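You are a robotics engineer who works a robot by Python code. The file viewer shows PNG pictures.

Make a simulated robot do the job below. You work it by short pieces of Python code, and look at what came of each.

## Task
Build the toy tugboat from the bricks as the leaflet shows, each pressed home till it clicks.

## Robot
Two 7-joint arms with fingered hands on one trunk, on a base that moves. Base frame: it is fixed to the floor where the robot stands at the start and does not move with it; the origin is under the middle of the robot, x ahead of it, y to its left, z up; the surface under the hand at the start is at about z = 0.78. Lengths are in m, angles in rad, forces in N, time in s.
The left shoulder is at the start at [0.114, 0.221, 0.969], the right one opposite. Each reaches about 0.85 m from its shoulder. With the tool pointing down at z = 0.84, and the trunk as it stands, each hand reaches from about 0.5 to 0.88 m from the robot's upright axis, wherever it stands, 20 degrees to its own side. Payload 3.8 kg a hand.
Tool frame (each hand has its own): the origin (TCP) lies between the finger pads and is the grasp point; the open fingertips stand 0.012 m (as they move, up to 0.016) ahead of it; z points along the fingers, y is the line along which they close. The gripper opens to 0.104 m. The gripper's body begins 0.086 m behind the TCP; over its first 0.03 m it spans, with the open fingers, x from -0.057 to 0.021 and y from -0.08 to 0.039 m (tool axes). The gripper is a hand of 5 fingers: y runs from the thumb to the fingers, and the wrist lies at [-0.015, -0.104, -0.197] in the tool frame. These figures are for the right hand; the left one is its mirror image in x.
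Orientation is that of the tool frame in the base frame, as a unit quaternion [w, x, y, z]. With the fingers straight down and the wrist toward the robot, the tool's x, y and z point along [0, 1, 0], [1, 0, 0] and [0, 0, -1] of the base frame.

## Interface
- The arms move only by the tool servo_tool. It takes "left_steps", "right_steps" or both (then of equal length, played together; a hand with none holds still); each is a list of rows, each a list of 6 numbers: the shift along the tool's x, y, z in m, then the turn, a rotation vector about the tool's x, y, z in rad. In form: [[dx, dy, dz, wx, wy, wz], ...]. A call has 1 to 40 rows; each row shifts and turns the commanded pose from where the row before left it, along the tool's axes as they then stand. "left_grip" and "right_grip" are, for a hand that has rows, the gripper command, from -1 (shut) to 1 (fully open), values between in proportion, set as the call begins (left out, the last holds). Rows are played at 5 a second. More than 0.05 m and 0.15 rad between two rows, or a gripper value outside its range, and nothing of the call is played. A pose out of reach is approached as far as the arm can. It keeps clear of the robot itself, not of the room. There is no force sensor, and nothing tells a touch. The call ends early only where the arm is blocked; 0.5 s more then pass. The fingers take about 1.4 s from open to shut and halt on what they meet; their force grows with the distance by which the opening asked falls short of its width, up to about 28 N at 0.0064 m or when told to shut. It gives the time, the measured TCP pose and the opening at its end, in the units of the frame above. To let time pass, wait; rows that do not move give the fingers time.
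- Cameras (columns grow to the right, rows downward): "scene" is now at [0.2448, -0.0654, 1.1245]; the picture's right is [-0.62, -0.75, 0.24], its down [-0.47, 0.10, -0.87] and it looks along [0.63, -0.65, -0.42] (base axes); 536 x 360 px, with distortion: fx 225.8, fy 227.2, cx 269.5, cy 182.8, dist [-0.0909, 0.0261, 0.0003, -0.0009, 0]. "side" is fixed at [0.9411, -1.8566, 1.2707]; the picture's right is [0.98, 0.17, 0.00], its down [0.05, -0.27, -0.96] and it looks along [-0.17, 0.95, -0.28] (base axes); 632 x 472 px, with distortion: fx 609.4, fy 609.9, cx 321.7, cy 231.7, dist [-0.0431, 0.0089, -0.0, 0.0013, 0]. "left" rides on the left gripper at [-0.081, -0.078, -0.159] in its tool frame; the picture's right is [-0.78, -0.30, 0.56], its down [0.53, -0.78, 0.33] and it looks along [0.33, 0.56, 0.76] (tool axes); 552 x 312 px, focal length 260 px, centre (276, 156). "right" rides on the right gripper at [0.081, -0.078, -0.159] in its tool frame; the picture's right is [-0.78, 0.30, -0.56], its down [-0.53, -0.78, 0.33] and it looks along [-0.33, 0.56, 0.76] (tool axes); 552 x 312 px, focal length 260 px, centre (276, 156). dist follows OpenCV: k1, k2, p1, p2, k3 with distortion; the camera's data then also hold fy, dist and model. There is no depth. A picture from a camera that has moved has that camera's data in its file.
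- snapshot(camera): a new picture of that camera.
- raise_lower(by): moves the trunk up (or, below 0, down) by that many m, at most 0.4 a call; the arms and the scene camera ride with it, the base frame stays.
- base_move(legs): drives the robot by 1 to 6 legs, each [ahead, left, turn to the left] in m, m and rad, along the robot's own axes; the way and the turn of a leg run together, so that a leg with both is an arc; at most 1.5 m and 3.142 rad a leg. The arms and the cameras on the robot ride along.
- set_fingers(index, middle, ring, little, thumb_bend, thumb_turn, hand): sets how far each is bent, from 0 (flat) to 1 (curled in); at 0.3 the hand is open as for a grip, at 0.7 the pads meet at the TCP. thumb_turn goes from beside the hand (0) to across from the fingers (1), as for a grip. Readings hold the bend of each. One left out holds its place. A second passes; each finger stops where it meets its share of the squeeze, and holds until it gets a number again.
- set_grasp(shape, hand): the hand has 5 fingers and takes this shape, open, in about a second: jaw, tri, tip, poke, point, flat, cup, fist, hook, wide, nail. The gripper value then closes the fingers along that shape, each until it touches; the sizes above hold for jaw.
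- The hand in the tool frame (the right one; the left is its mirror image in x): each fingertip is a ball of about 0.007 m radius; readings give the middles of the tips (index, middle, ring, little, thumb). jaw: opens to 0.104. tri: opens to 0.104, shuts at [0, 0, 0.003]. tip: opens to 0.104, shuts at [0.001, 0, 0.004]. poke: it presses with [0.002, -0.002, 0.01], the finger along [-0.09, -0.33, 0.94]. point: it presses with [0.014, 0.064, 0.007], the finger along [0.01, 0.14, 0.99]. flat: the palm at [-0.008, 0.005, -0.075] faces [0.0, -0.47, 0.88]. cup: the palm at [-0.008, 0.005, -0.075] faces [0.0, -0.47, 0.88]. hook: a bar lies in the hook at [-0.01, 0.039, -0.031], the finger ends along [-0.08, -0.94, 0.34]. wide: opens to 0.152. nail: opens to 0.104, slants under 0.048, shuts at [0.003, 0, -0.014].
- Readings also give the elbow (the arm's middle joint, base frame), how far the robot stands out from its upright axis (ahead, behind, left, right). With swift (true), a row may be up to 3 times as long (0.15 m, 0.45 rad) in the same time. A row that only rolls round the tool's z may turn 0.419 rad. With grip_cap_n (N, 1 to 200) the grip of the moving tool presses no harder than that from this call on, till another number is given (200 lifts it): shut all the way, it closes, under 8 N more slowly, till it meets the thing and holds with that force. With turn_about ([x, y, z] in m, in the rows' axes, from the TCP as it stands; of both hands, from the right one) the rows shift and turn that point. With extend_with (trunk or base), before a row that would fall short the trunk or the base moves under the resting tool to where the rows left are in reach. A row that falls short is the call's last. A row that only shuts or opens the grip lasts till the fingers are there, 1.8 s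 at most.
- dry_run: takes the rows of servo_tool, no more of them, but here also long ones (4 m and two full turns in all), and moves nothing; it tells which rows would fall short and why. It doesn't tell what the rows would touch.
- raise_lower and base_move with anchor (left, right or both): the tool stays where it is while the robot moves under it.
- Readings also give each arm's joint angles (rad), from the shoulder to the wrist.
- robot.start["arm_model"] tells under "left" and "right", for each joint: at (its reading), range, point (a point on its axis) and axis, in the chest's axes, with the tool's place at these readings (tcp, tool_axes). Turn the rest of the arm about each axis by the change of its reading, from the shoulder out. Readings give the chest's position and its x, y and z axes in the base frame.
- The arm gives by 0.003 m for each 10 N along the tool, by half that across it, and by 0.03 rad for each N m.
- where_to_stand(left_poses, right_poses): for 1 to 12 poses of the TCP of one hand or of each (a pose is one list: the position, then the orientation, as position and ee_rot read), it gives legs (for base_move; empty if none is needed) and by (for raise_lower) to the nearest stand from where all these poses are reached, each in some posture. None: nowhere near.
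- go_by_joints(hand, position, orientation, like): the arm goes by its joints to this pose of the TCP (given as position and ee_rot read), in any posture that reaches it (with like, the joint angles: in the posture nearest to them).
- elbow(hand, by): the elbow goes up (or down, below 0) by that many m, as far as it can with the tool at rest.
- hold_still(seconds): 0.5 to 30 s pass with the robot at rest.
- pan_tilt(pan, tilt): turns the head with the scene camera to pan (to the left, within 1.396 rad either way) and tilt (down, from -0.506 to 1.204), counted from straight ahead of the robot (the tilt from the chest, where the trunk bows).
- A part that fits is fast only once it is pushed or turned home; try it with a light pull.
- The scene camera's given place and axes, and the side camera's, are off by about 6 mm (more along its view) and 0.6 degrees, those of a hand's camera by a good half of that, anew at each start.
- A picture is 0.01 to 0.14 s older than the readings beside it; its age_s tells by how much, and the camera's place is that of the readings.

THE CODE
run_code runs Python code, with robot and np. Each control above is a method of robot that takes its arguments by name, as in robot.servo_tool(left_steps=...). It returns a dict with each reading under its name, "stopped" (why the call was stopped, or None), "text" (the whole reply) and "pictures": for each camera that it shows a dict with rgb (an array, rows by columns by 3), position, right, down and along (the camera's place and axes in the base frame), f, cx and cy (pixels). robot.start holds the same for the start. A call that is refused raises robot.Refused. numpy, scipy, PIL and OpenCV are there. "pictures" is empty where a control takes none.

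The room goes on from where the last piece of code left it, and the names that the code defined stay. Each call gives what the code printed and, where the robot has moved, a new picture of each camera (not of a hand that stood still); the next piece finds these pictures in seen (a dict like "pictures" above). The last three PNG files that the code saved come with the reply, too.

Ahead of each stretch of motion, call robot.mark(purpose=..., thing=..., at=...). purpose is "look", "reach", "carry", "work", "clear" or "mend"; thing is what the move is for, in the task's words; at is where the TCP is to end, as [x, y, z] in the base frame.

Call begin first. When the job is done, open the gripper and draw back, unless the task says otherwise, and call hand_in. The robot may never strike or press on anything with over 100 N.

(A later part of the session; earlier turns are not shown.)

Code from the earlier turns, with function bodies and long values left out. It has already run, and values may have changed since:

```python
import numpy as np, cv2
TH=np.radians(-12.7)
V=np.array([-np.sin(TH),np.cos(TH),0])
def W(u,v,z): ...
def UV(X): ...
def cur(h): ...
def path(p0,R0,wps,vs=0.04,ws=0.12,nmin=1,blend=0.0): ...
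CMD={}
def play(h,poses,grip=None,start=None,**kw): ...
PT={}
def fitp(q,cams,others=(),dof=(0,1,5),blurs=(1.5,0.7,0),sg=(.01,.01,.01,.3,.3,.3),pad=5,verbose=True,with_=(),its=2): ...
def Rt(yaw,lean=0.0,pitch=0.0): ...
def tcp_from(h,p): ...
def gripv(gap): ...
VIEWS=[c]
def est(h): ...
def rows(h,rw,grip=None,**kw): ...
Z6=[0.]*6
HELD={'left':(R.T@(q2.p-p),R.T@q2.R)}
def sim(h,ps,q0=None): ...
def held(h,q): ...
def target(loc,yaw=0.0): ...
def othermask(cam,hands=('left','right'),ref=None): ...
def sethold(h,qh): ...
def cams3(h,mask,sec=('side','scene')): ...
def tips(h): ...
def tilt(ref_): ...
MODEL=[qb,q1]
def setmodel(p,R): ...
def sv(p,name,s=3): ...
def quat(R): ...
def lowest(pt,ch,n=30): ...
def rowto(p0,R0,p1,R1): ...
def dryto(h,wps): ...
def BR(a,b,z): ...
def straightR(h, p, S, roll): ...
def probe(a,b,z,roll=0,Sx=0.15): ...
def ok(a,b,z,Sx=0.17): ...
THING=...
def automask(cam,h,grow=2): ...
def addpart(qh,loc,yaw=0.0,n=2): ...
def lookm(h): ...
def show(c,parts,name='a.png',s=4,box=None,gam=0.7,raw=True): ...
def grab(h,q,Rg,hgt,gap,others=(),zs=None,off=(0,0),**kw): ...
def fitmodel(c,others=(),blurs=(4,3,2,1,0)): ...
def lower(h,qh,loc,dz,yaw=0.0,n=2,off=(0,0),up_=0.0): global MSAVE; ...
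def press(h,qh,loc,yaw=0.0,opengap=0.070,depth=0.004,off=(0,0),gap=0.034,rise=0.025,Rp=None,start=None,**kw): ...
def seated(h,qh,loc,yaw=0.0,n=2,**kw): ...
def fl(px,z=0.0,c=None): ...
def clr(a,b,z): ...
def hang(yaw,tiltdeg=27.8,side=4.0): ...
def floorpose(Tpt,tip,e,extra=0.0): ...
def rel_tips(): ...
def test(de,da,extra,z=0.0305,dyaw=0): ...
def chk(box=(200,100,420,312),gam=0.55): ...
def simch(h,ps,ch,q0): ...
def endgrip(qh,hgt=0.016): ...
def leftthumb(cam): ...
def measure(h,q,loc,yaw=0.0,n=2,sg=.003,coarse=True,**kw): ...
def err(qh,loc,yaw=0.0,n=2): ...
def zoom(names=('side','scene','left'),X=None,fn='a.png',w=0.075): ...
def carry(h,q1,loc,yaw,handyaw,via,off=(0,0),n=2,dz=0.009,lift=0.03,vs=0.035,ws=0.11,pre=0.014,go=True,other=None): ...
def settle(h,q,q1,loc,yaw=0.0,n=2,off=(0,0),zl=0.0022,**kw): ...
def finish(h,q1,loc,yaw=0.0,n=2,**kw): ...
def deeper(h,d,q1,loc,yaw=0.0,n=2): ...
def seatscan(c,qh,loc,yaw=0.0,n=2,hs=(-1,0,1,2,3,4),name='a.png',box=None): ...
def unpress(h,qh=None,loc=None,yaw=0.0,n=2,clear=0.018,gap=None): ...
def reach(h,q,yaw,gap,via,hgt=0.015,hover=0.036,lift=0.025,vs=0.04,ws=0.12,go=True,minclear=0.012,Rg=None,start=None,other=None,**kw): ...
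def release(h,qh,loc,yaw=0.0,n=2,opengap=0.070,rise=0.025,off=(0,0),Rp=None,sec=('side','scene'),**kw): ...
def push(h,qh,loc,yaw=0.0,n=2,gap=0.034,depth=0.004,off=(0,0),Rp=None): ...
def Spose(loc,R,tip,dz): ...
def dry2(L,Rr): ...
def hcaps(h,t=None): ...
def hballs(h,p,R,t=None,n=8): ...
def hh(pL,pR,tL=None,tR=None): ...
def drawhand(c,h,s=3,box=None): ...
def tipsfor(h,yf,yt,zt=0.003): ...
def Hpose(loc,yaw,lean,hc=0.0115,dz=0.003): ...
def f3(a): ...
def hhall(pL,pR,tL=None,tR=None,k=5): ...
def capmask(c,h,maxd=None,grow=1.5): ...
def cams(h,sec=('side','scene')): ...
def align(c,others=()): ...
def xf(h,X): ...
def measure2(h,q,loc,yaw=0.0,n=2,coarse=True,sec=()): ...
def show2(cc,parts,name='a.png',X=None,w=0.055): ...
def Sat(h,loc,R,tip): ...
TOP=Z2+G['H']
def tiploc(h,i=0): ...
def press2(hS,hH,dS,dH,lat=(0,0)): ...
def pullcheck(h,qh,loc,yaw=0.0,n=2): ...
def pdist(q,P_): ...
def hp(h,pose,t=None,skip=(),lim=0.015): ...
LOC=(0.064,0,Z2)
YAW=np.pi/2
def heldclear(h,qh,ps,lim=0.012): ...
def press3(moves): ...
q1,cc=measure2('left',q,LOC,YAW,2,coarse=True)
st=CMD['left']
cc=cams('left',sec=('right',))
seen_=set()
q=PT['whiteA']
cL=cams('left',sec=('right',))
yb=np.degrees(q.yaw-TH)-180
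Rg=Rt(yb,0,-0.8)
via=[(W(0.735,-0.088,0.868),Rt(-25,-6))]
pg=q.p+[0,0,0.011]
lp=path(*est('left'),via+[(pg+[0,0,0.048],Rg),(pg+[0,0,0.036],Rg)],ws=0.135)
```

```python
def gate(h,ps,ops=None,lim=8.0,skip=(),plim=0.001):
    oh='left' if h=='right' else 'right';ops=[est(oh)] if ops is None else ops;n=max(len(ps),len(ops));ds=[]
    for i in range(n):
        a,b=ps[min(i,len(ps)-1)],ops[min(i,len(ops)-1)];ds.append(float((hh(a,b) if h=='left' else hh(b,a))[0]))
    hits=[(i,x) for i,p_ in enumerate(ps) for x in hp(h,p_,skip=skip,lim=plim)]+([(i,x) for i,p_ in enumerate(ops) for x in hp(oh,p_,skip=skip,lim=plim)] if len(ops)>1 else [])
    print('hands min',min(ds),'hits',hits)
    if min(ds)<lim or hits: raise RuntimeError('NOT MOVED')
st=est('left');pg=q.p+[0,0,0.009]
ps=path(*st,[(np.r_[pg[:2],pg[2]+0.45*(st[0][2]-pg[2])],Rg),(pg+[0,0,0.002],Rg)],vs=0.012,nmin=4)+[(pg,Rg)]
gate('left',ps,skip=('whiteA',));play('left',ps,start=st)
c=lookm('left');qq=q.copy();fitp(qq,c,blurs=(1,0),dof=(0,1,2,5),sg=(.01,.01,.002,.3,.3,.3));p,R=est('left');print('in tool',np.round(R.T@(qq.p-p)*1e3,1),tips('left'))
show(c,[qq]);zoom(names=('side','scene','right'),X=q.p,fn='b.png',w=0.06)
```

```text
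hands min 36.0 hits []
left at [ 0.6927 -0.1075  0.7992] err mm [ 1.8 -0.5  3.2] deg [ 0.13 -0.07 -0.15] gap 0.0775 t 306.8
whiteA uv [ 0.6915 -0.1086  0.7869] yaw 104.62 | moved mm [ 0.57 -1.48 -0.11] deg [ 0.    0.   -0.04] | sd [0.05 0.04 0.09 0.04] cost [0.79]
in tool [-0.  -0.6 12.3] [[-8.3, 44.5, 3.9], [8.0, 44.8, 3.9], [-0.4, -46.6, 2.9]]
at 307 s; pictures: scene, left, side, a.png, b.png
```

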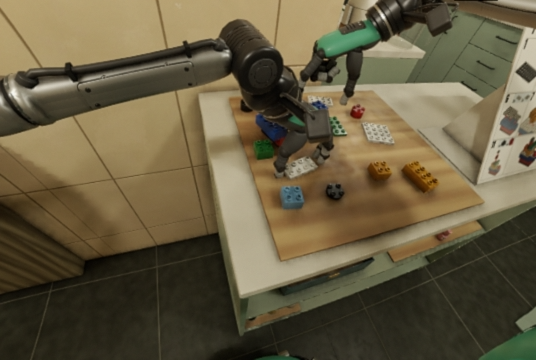

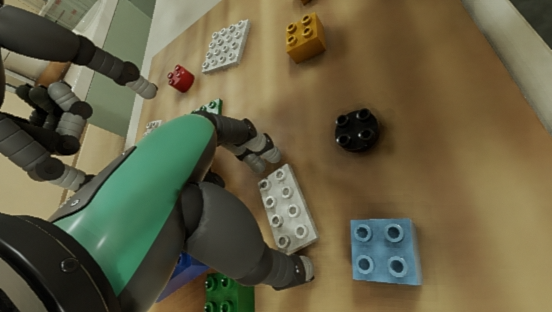

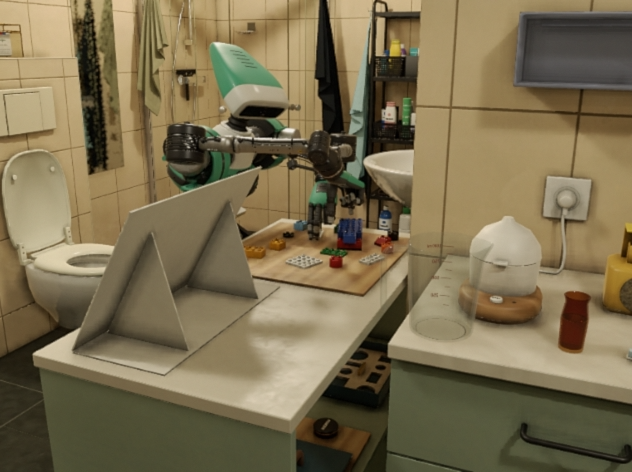

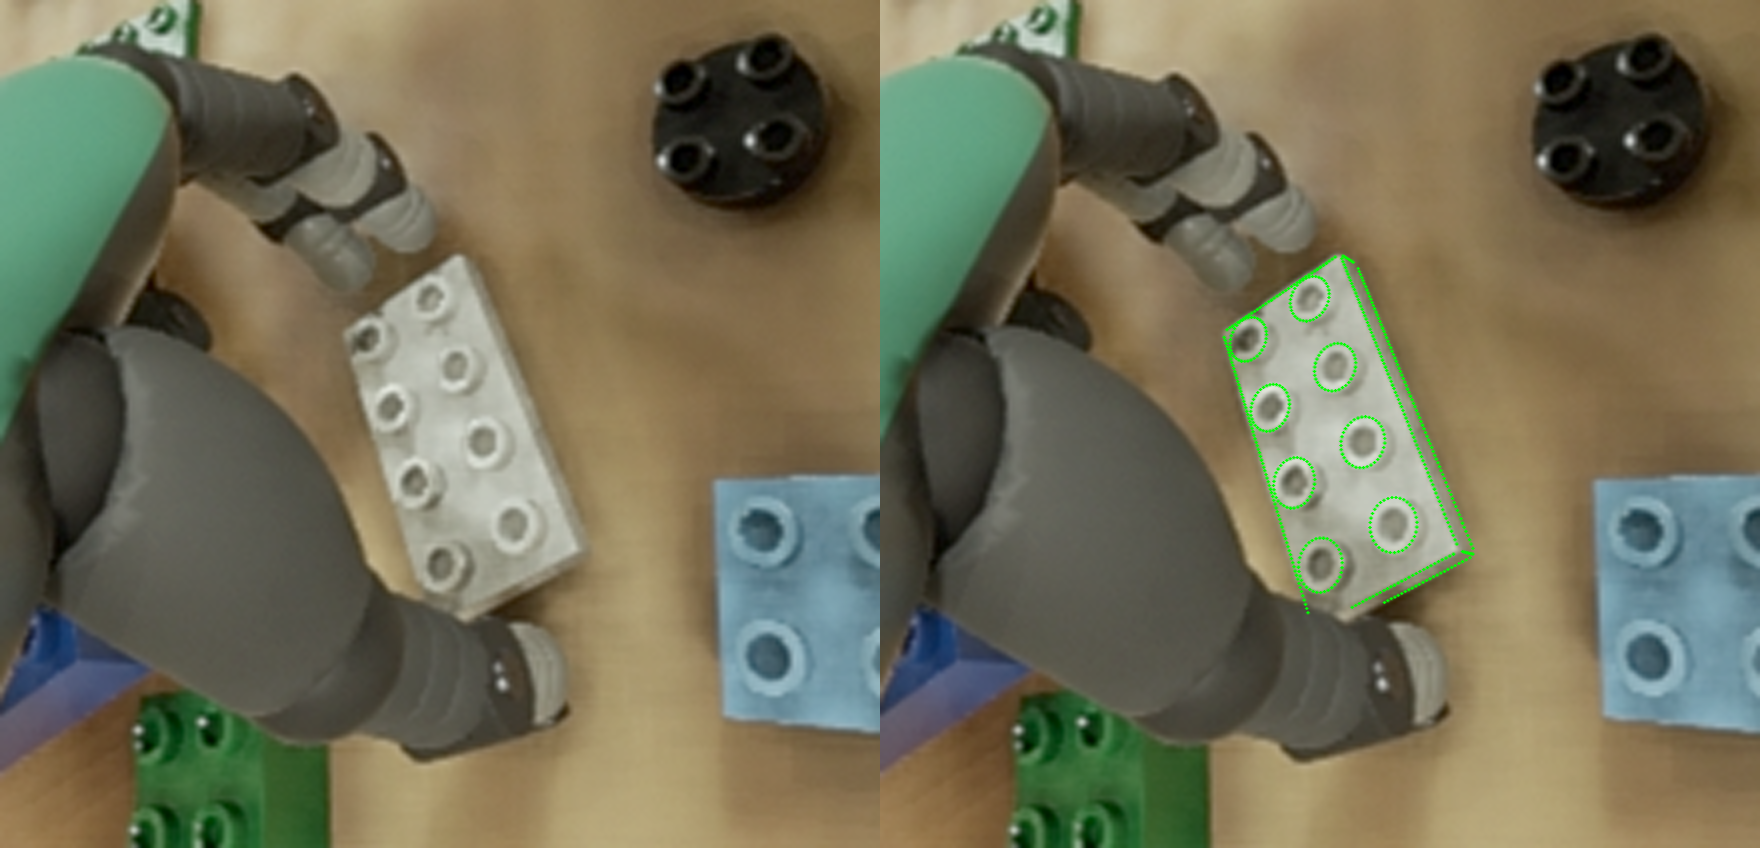

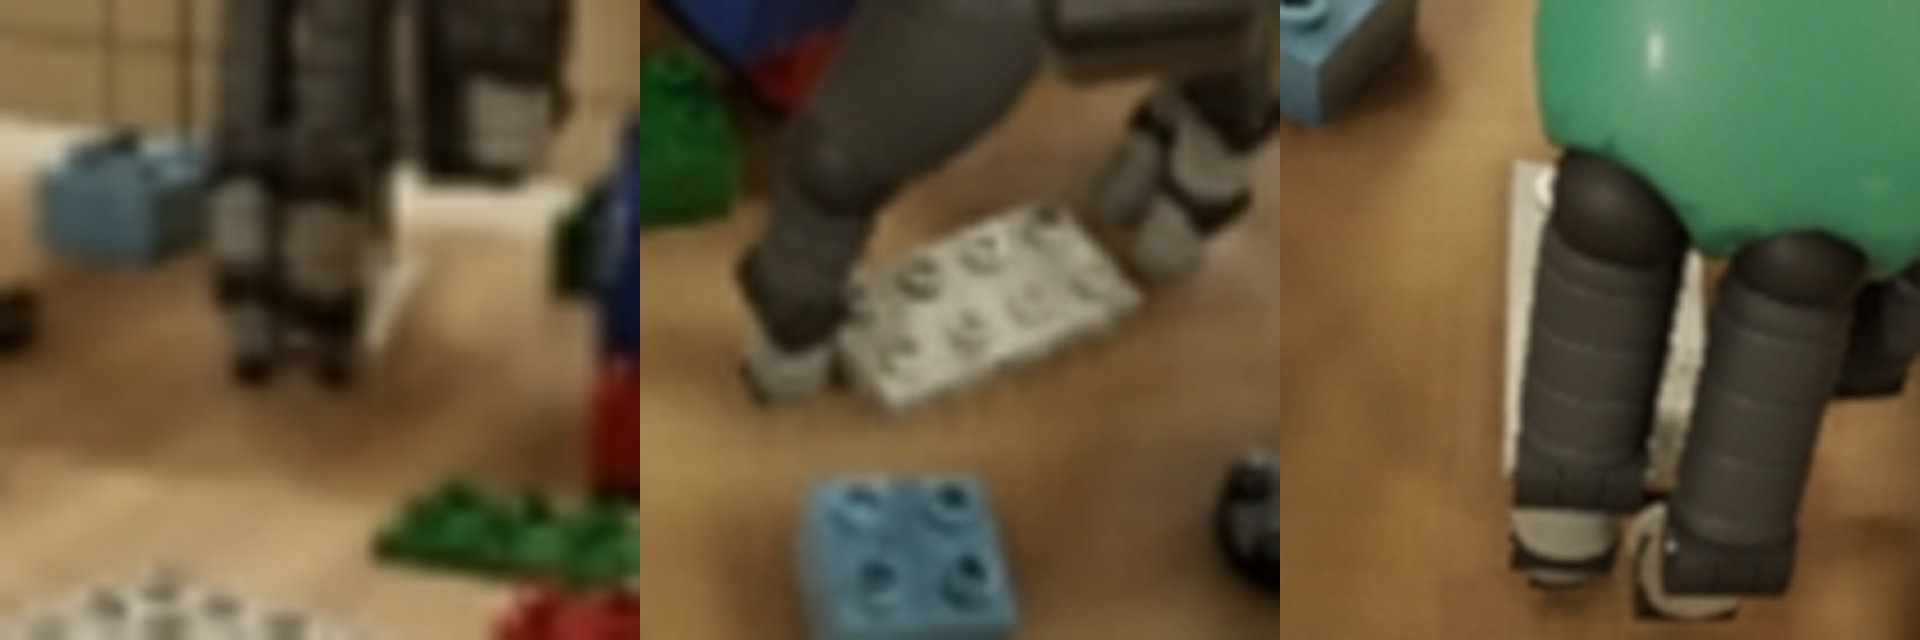

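```python
q.p=qq.p.copy();q.R=qq.R.copy();st=CMD['left']
rows('left',[Z6,Z6,Z6],gripv(0.0585));print(tips('left'))
c=lookm('left');q1=q.copy();fitp(q1,c,dof=(0,1,3,4,5),blurs=(1,0));sethold('left',q1);print('held',np.round(HELD['left'][0]*1e3,1))
robot.mark(purpose='carry',thing=THING['whiteA'],at=[float(x) for x in target((0.064,0,TOP))[0]+[0,0,0.015]])
play('left',[(st[0]+[0,0,z],st[1]) for z in (0.003,0.008,0.012)],start=st);print(tips('left'))
c=lookm('left');q1=held('left',q);fitp(q1,c,dof=range(6),sg=(.003,.003,.003,.1,.1,.1),blurs=(2,1,0));show(c,[q1]);zoom(names=('side','scene','right'),X=q.p,fn='b.png',w=0.06)
```

```text
left at [ 0.6916 -0.1072  0.8007] gap 0.0566 t 308.0
[[-7.1, 34.3, 3.7], [9.4, 32.8, 3.0], [-0.4, -38.6, 2.8]]
whiteA uv [ 0.6916 -0.109   0.7869] yaw 103.32 | moved mm [ 0.15 -0.42  0.  ] deg [-1.9  -0.35 -1.31] | sd [0.05 0.07 0.23 0.21 0.12] cost [1.19]
held [ 0.1  1.9 12.3]
left at [ 0.6917 -0.1075  0.8103] err mm [ 0.8 -0.4  2.3] deg [ 0.02 -0.1  -0.04] gap 0.0572 t 309.1
[[-9.2, 36.4, 4.2], [8.7, 34.8, 3.9], [0.6, -37.3, 2.3]]
whiteA uv [ 0.6894 -0.1059  0.7985] yaw 103.84 | moved mm [-2.37  2.29  1.85] deg [5.58 3.98 0.6 ] | sd [0.24 0.28 0.48 0.41 0.61 0.22] cost [1.36]
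at 309 s; pictures: scene, left, side, a.png, b.png
```

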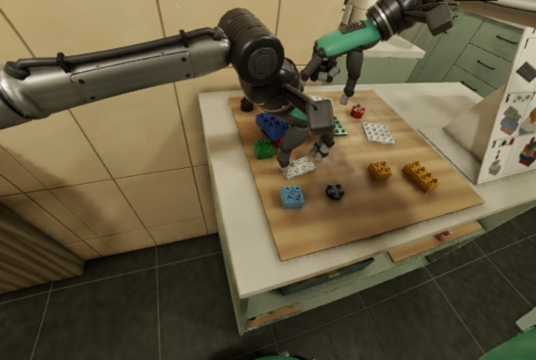

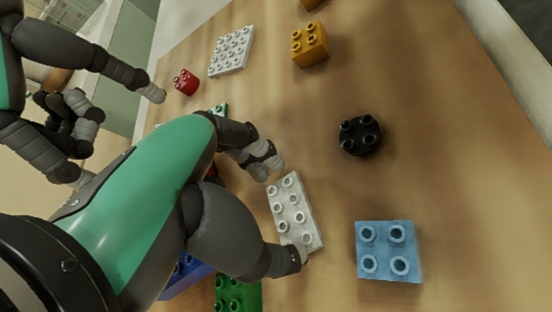

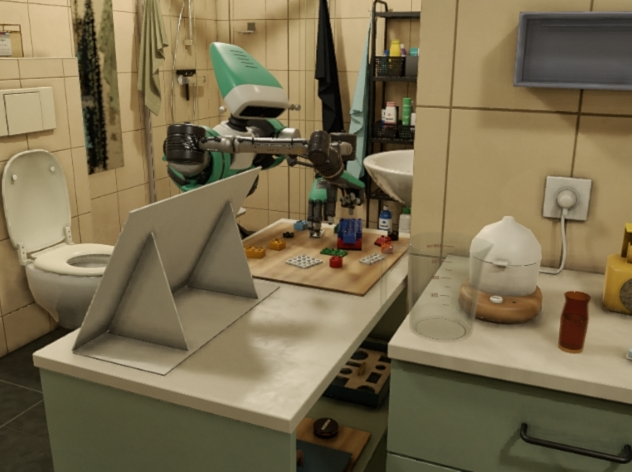

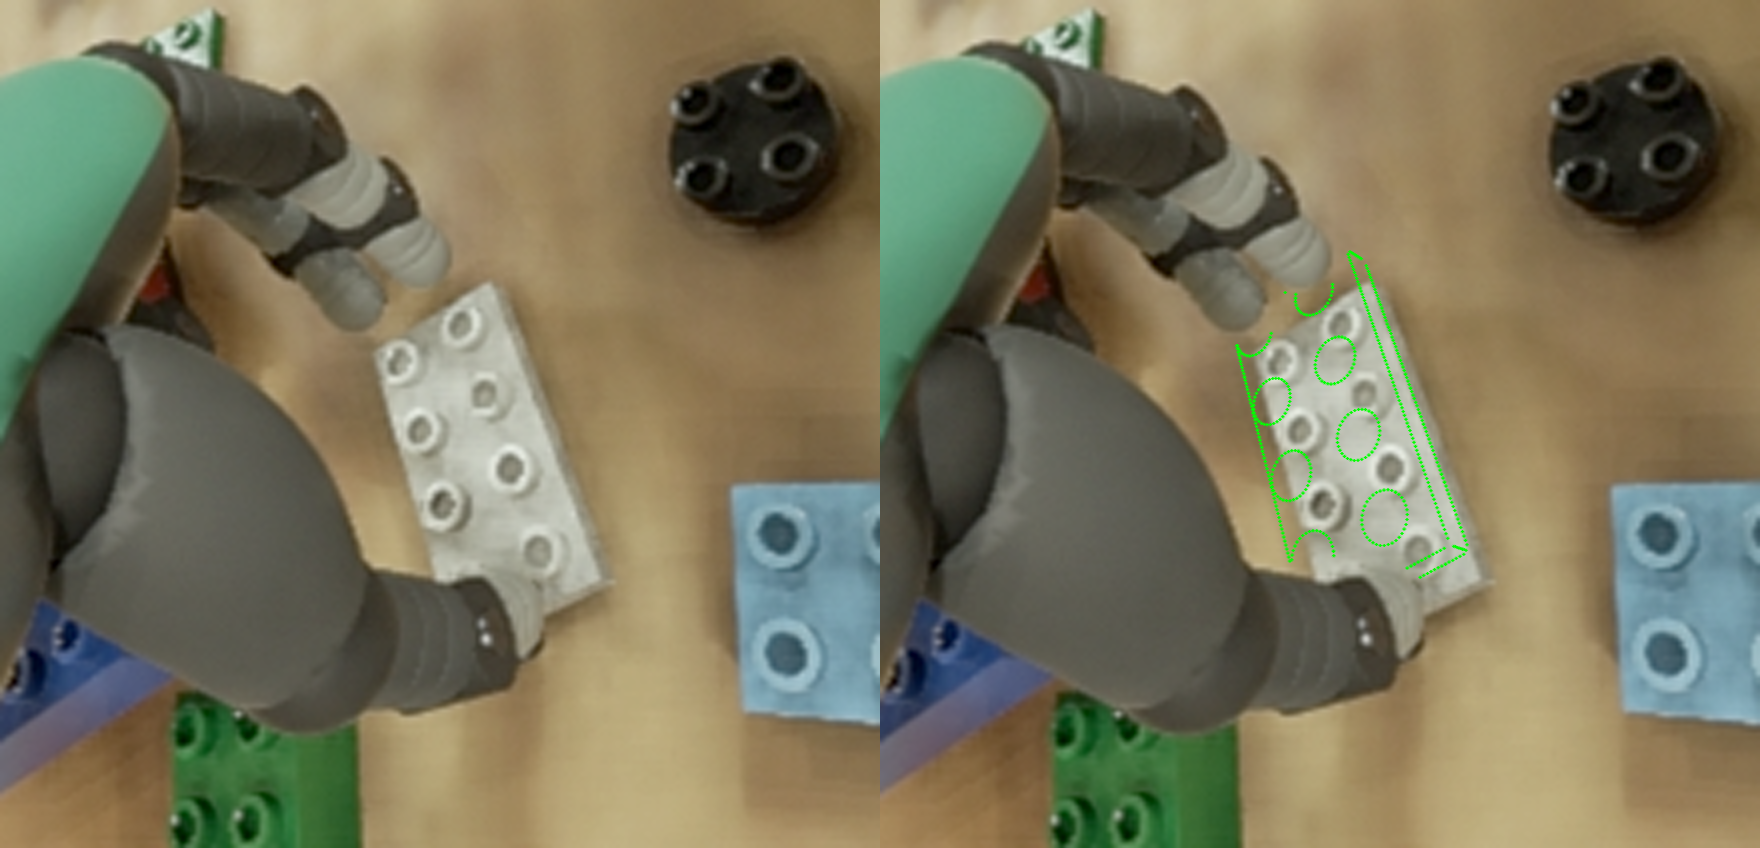

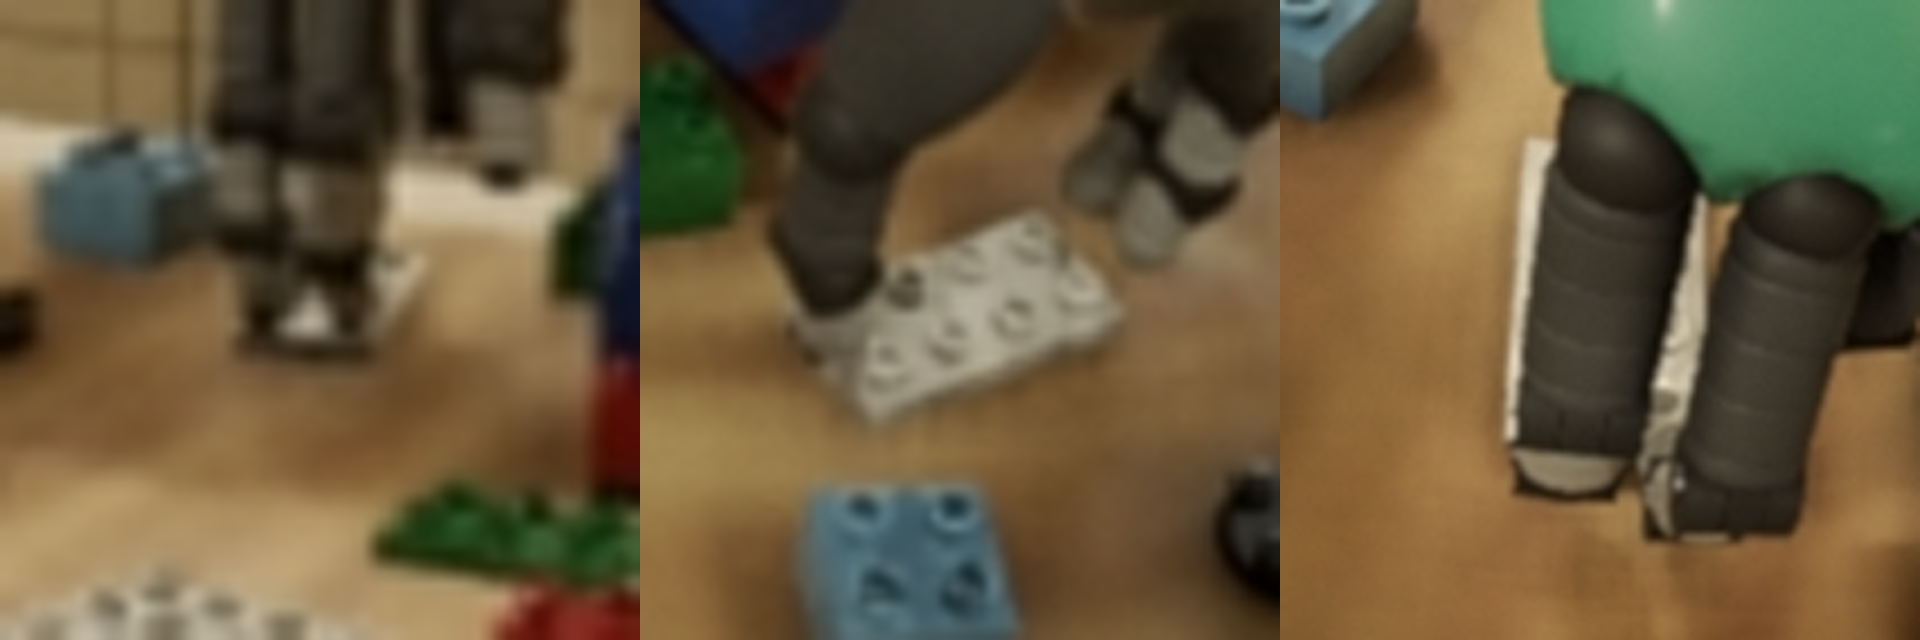

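```python
best=None
for d in (0,0.003,0.006):
    qq=q.copy();qq.p=np.r_[(q.p+d*V)[:2],0.7869];vs=fitp(qq,c,blurs=(2.5,1.5,0.7,0),its=3)
    if best is None or vs[0].cost<best[0]: best=(vs[0].cost,qq)
q.p,q.R=best[1].p,best[1].R;yb=np.degrees(q.yaw-TH)-180;Rg=Rt(yb)
st=est('left');pg=q.p+[0,0,0.0150]+Rg@[0,0.001,0]
robot.mark(purpose='mend',thing=THING['whiteA'],at=[float(x) for x in pg])
play('left',[(np.r_[pg[:2],z],Rg) for z in (st[0][2],st[0][2]-0.003,pg[2]+0.001,pg[2])],gripv(0.070),start=st)
c=lookm('left');qq=q.copy();fitp(qq,c,blurs=(1,0),dof=(0,1,2,5),sg=(.01,.01,.002,.3,.3,.3));p,R=est('left');print('in tool',np.round(R.T@(qq.p-p)*1e3,1),tips('left'));show(c,[qq])
```

```text
whiteA uv [ 0.6917 -0.1042  0.7869] yaw 102.63 | moved mm [0.17 4.35 0.  ] deg [ 0.  0. -2.] | sd [0.03 0.04 0.08] cost [1.15]
whiteA uv [ 0.6913 -0.103   0.7869] yaw 102.63 | moved mm [-0.18  2.58  0.  ] deg [ 0.  0. -2.] | sd [0.02 0.02 0.04] cost [0.81]
whiteA uv [ 0.6913 -0.103   0.7869] yaw 102.63 | moved mm [-0.18 -0.42  0.  ] deg [ 0.  0. -2.] | sd [0.02 0.02 0.04] cost [0.81]
left at [ 0.6932 -0.105   0.8023] err mm [ 1.7 -1.   0.4] deg [-0.76 -0.29  0.19] gap 0.0711 t 310.3
whiteA uv [ 0.692  -0.1029  0.7864] yaw 102.69 | moved mm [ 0.68  0.03 -0.47] deg [0.   0.   0.06] | sd [0.04 0.04 0.08 0.04] cost [0.72]
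in tool [-0.1 -1.3 14.9] [[-9.3, 41.9, 4.0], [9.2, 41.9, 4.2], [0.6, -42.9, 2.6]]
at 310 s; pictures: scene, left, side, a.png
```

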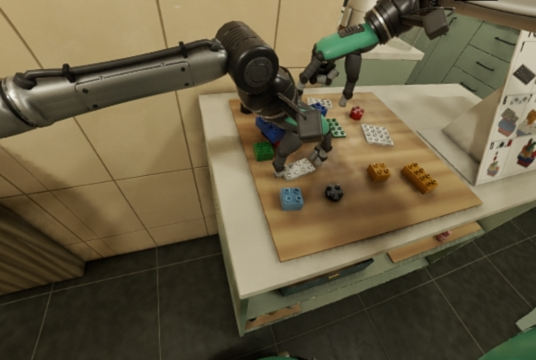

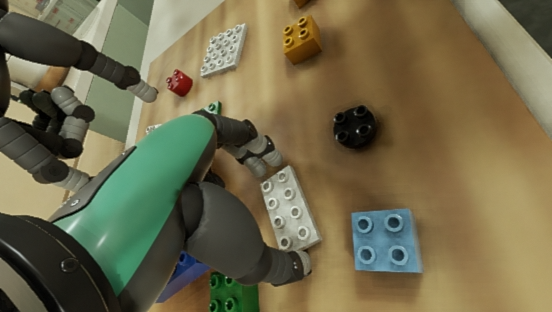

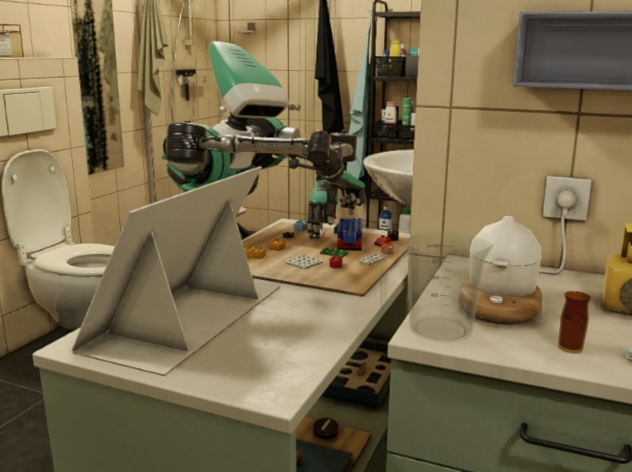

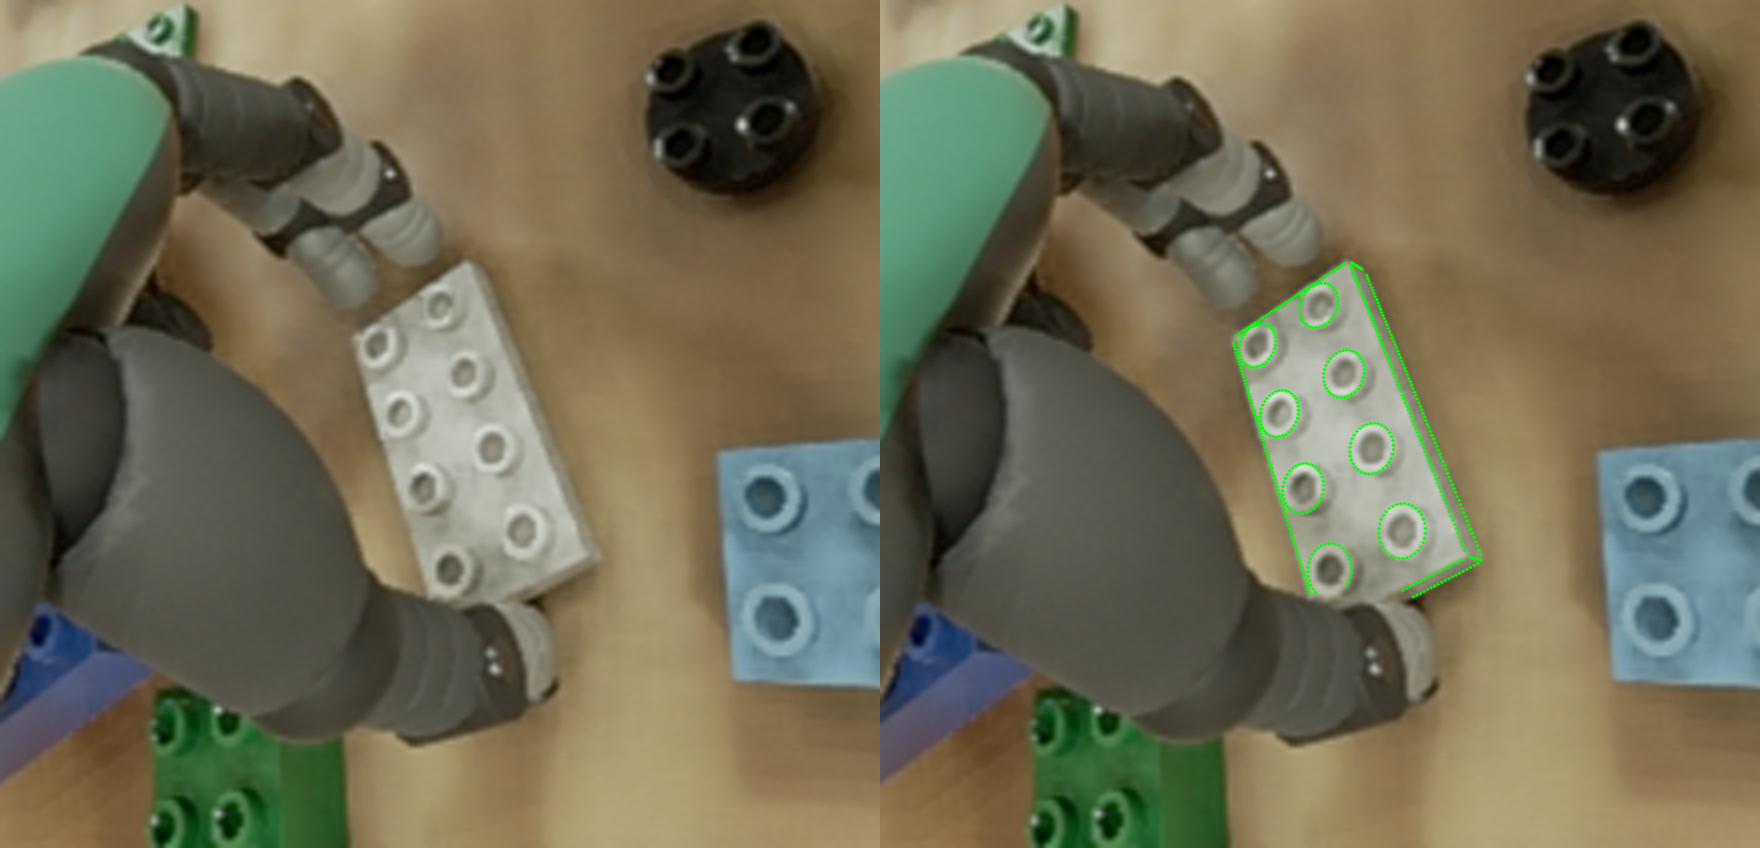

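```python
q.p=qq.p.copy();q.R=qq.R.copy()
rows('left',[Z6,Z6,Z6],gripv(0.0495));print(tips('left'))
c=lookm('left');q1=q.copy();fitp(q1,c,dof=(0,1,3,4,5),blurs=(2.5,1.5,0.7,0),its=3);sethold('left',q1);print('held',np.round(HELD['left'][0]*1e3,1));show(c,[q1]);zoom(names=('side','scene','right'),X=q.p,fn='b.png',w=0.06)
```

```text
left at [ 0.6936 -0.1046  0.8047] gap 0.0494 t 311.9
[[-9.1, 31.2, 3.8], [8.6, 31.5, 3.9], [-0.2, -31.8, 3.4]]
whiteA uv [ 0.6928 -0.1044  0.7864] yaw 102.61 | moved mm [ 0.82 -1.46  0.  ] deg [-0.25 -0.57 -0.07] | sd [0.03 0.03 0.11 0.13 0.07] cost [0.69]
held [ 0.5 -0.6 18. ]
at 312 s; pictures: scene, left, side, a.png, b.png
```

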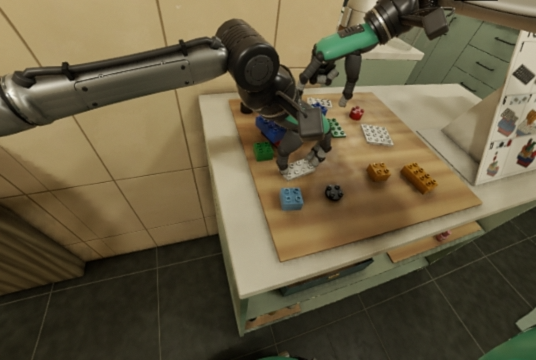

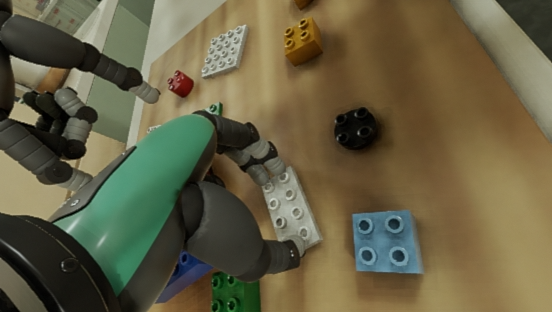

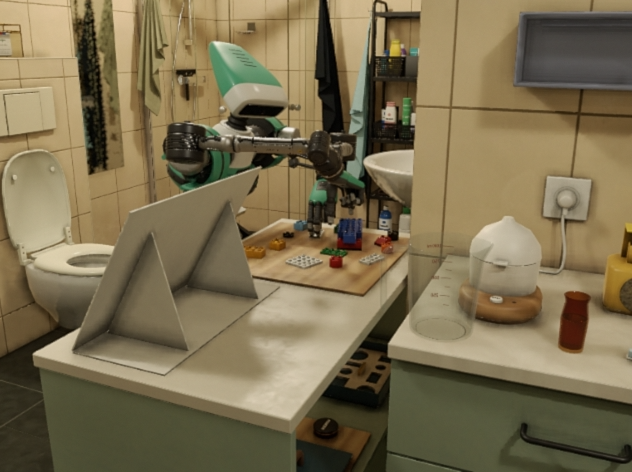

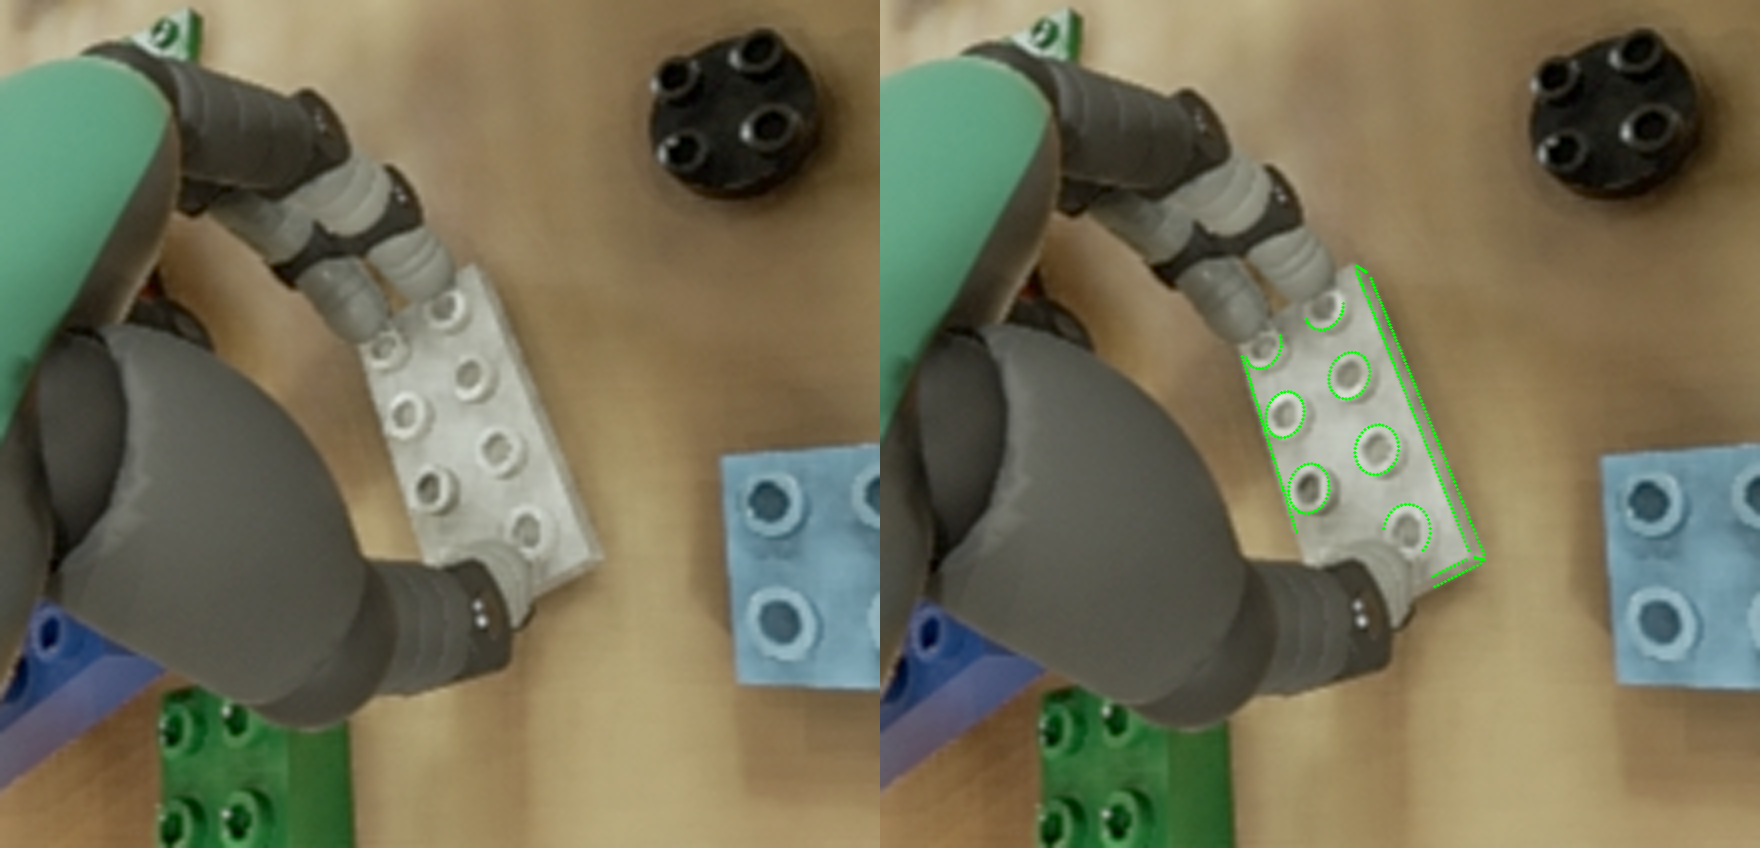

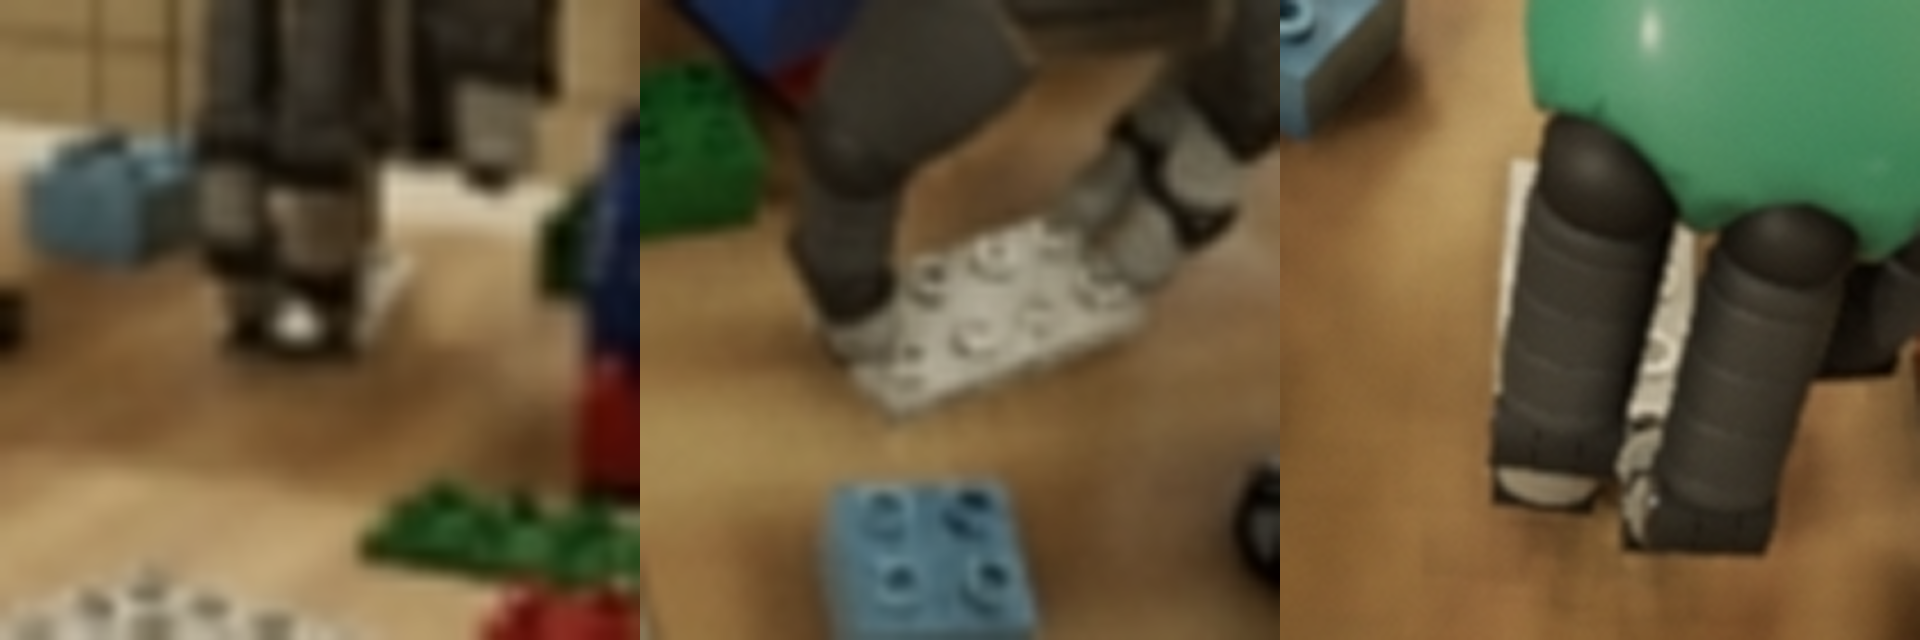

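```python
st=CMD['left'];robot.mark(purpose='carry',thing=THING['whiteA'],at=[float(x) for x in target((0.064,0,TOP))[0]+[0,0,0.018]])
play('left',[(st[0]+[0,0,z],st[1]) for z in (0.003,0.008,0.013)],start=st);print(tips('left'))
c=lookm('left');p,R=est('left')
for z in (0,0.003,0.006,0.009,0.011):
    qq=q1.copy();qq.p=q1.p+[0,0,z];fitp(qq,c,dof=(0,1,2,5),sg=(.003,.003,.003,.1,.1,.1),blurs=(1.5,0.7,0))
show(c,[q1]);zoom(names=('side','scene','right'),X=q.p,fn='b.png',w=0.06)
```

```text
left at [ 0.6934 -0.1044  0.8149] err mm [ 1.9 -0.5 -0. ] deg [-0.76 -0.29  0.07] gap 0.0487 t 313.0
[[-9.1, 31.2, 3.8], [8.6, 31.5, 3.9], [0.7, -32.7, 3.7]]
whiteA uv [ 0.6923 -0.102   0.7854] yaw 100.79 | moved mm [-0.51  2.38 -1.04] deg [ 0.    0.   -1.82] | sd [0.07 0.08 0.15 0.07] cost [0.73]
whiteA uv [ 0.6934 -0.1044  0.7898] yaw 100.53 | moved mm [0.58 0.02 0.37] deg [ 0.    0.   -2.08] | sd [0.19 0.22 0.45 0.14] cost [1.28]
whiteA uv [ 0.6934 -0.1047  0.79  ] yaw 100.57 | moved mm [ 0.59 -0.3  -2.47] deg [ 0.    0.   -2.04] | sd [0.19 0.21 0.43 0.14] cost [1.28]
whiteA uv [ 0.6933 -0.1049  0.7904] yaw 100.59 | moved mm [ 0.51 -0.53 -5.04] deg [ 0.    0.   -2.03] | sd [0.16 0.2  0.4  0.14] cost [1.28]
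whiteA uv [ 0.6923 -0.1066  0.794 ] yaw 100.59 | moved mm [-0.47 -2.22 -3.42] deg [ 0.    0.   -2.02] | sd [0.19 0.22 0.44 0.16] cost [1.29]
at 313 s; pictures: scene, left, side, a.png, b.png
```

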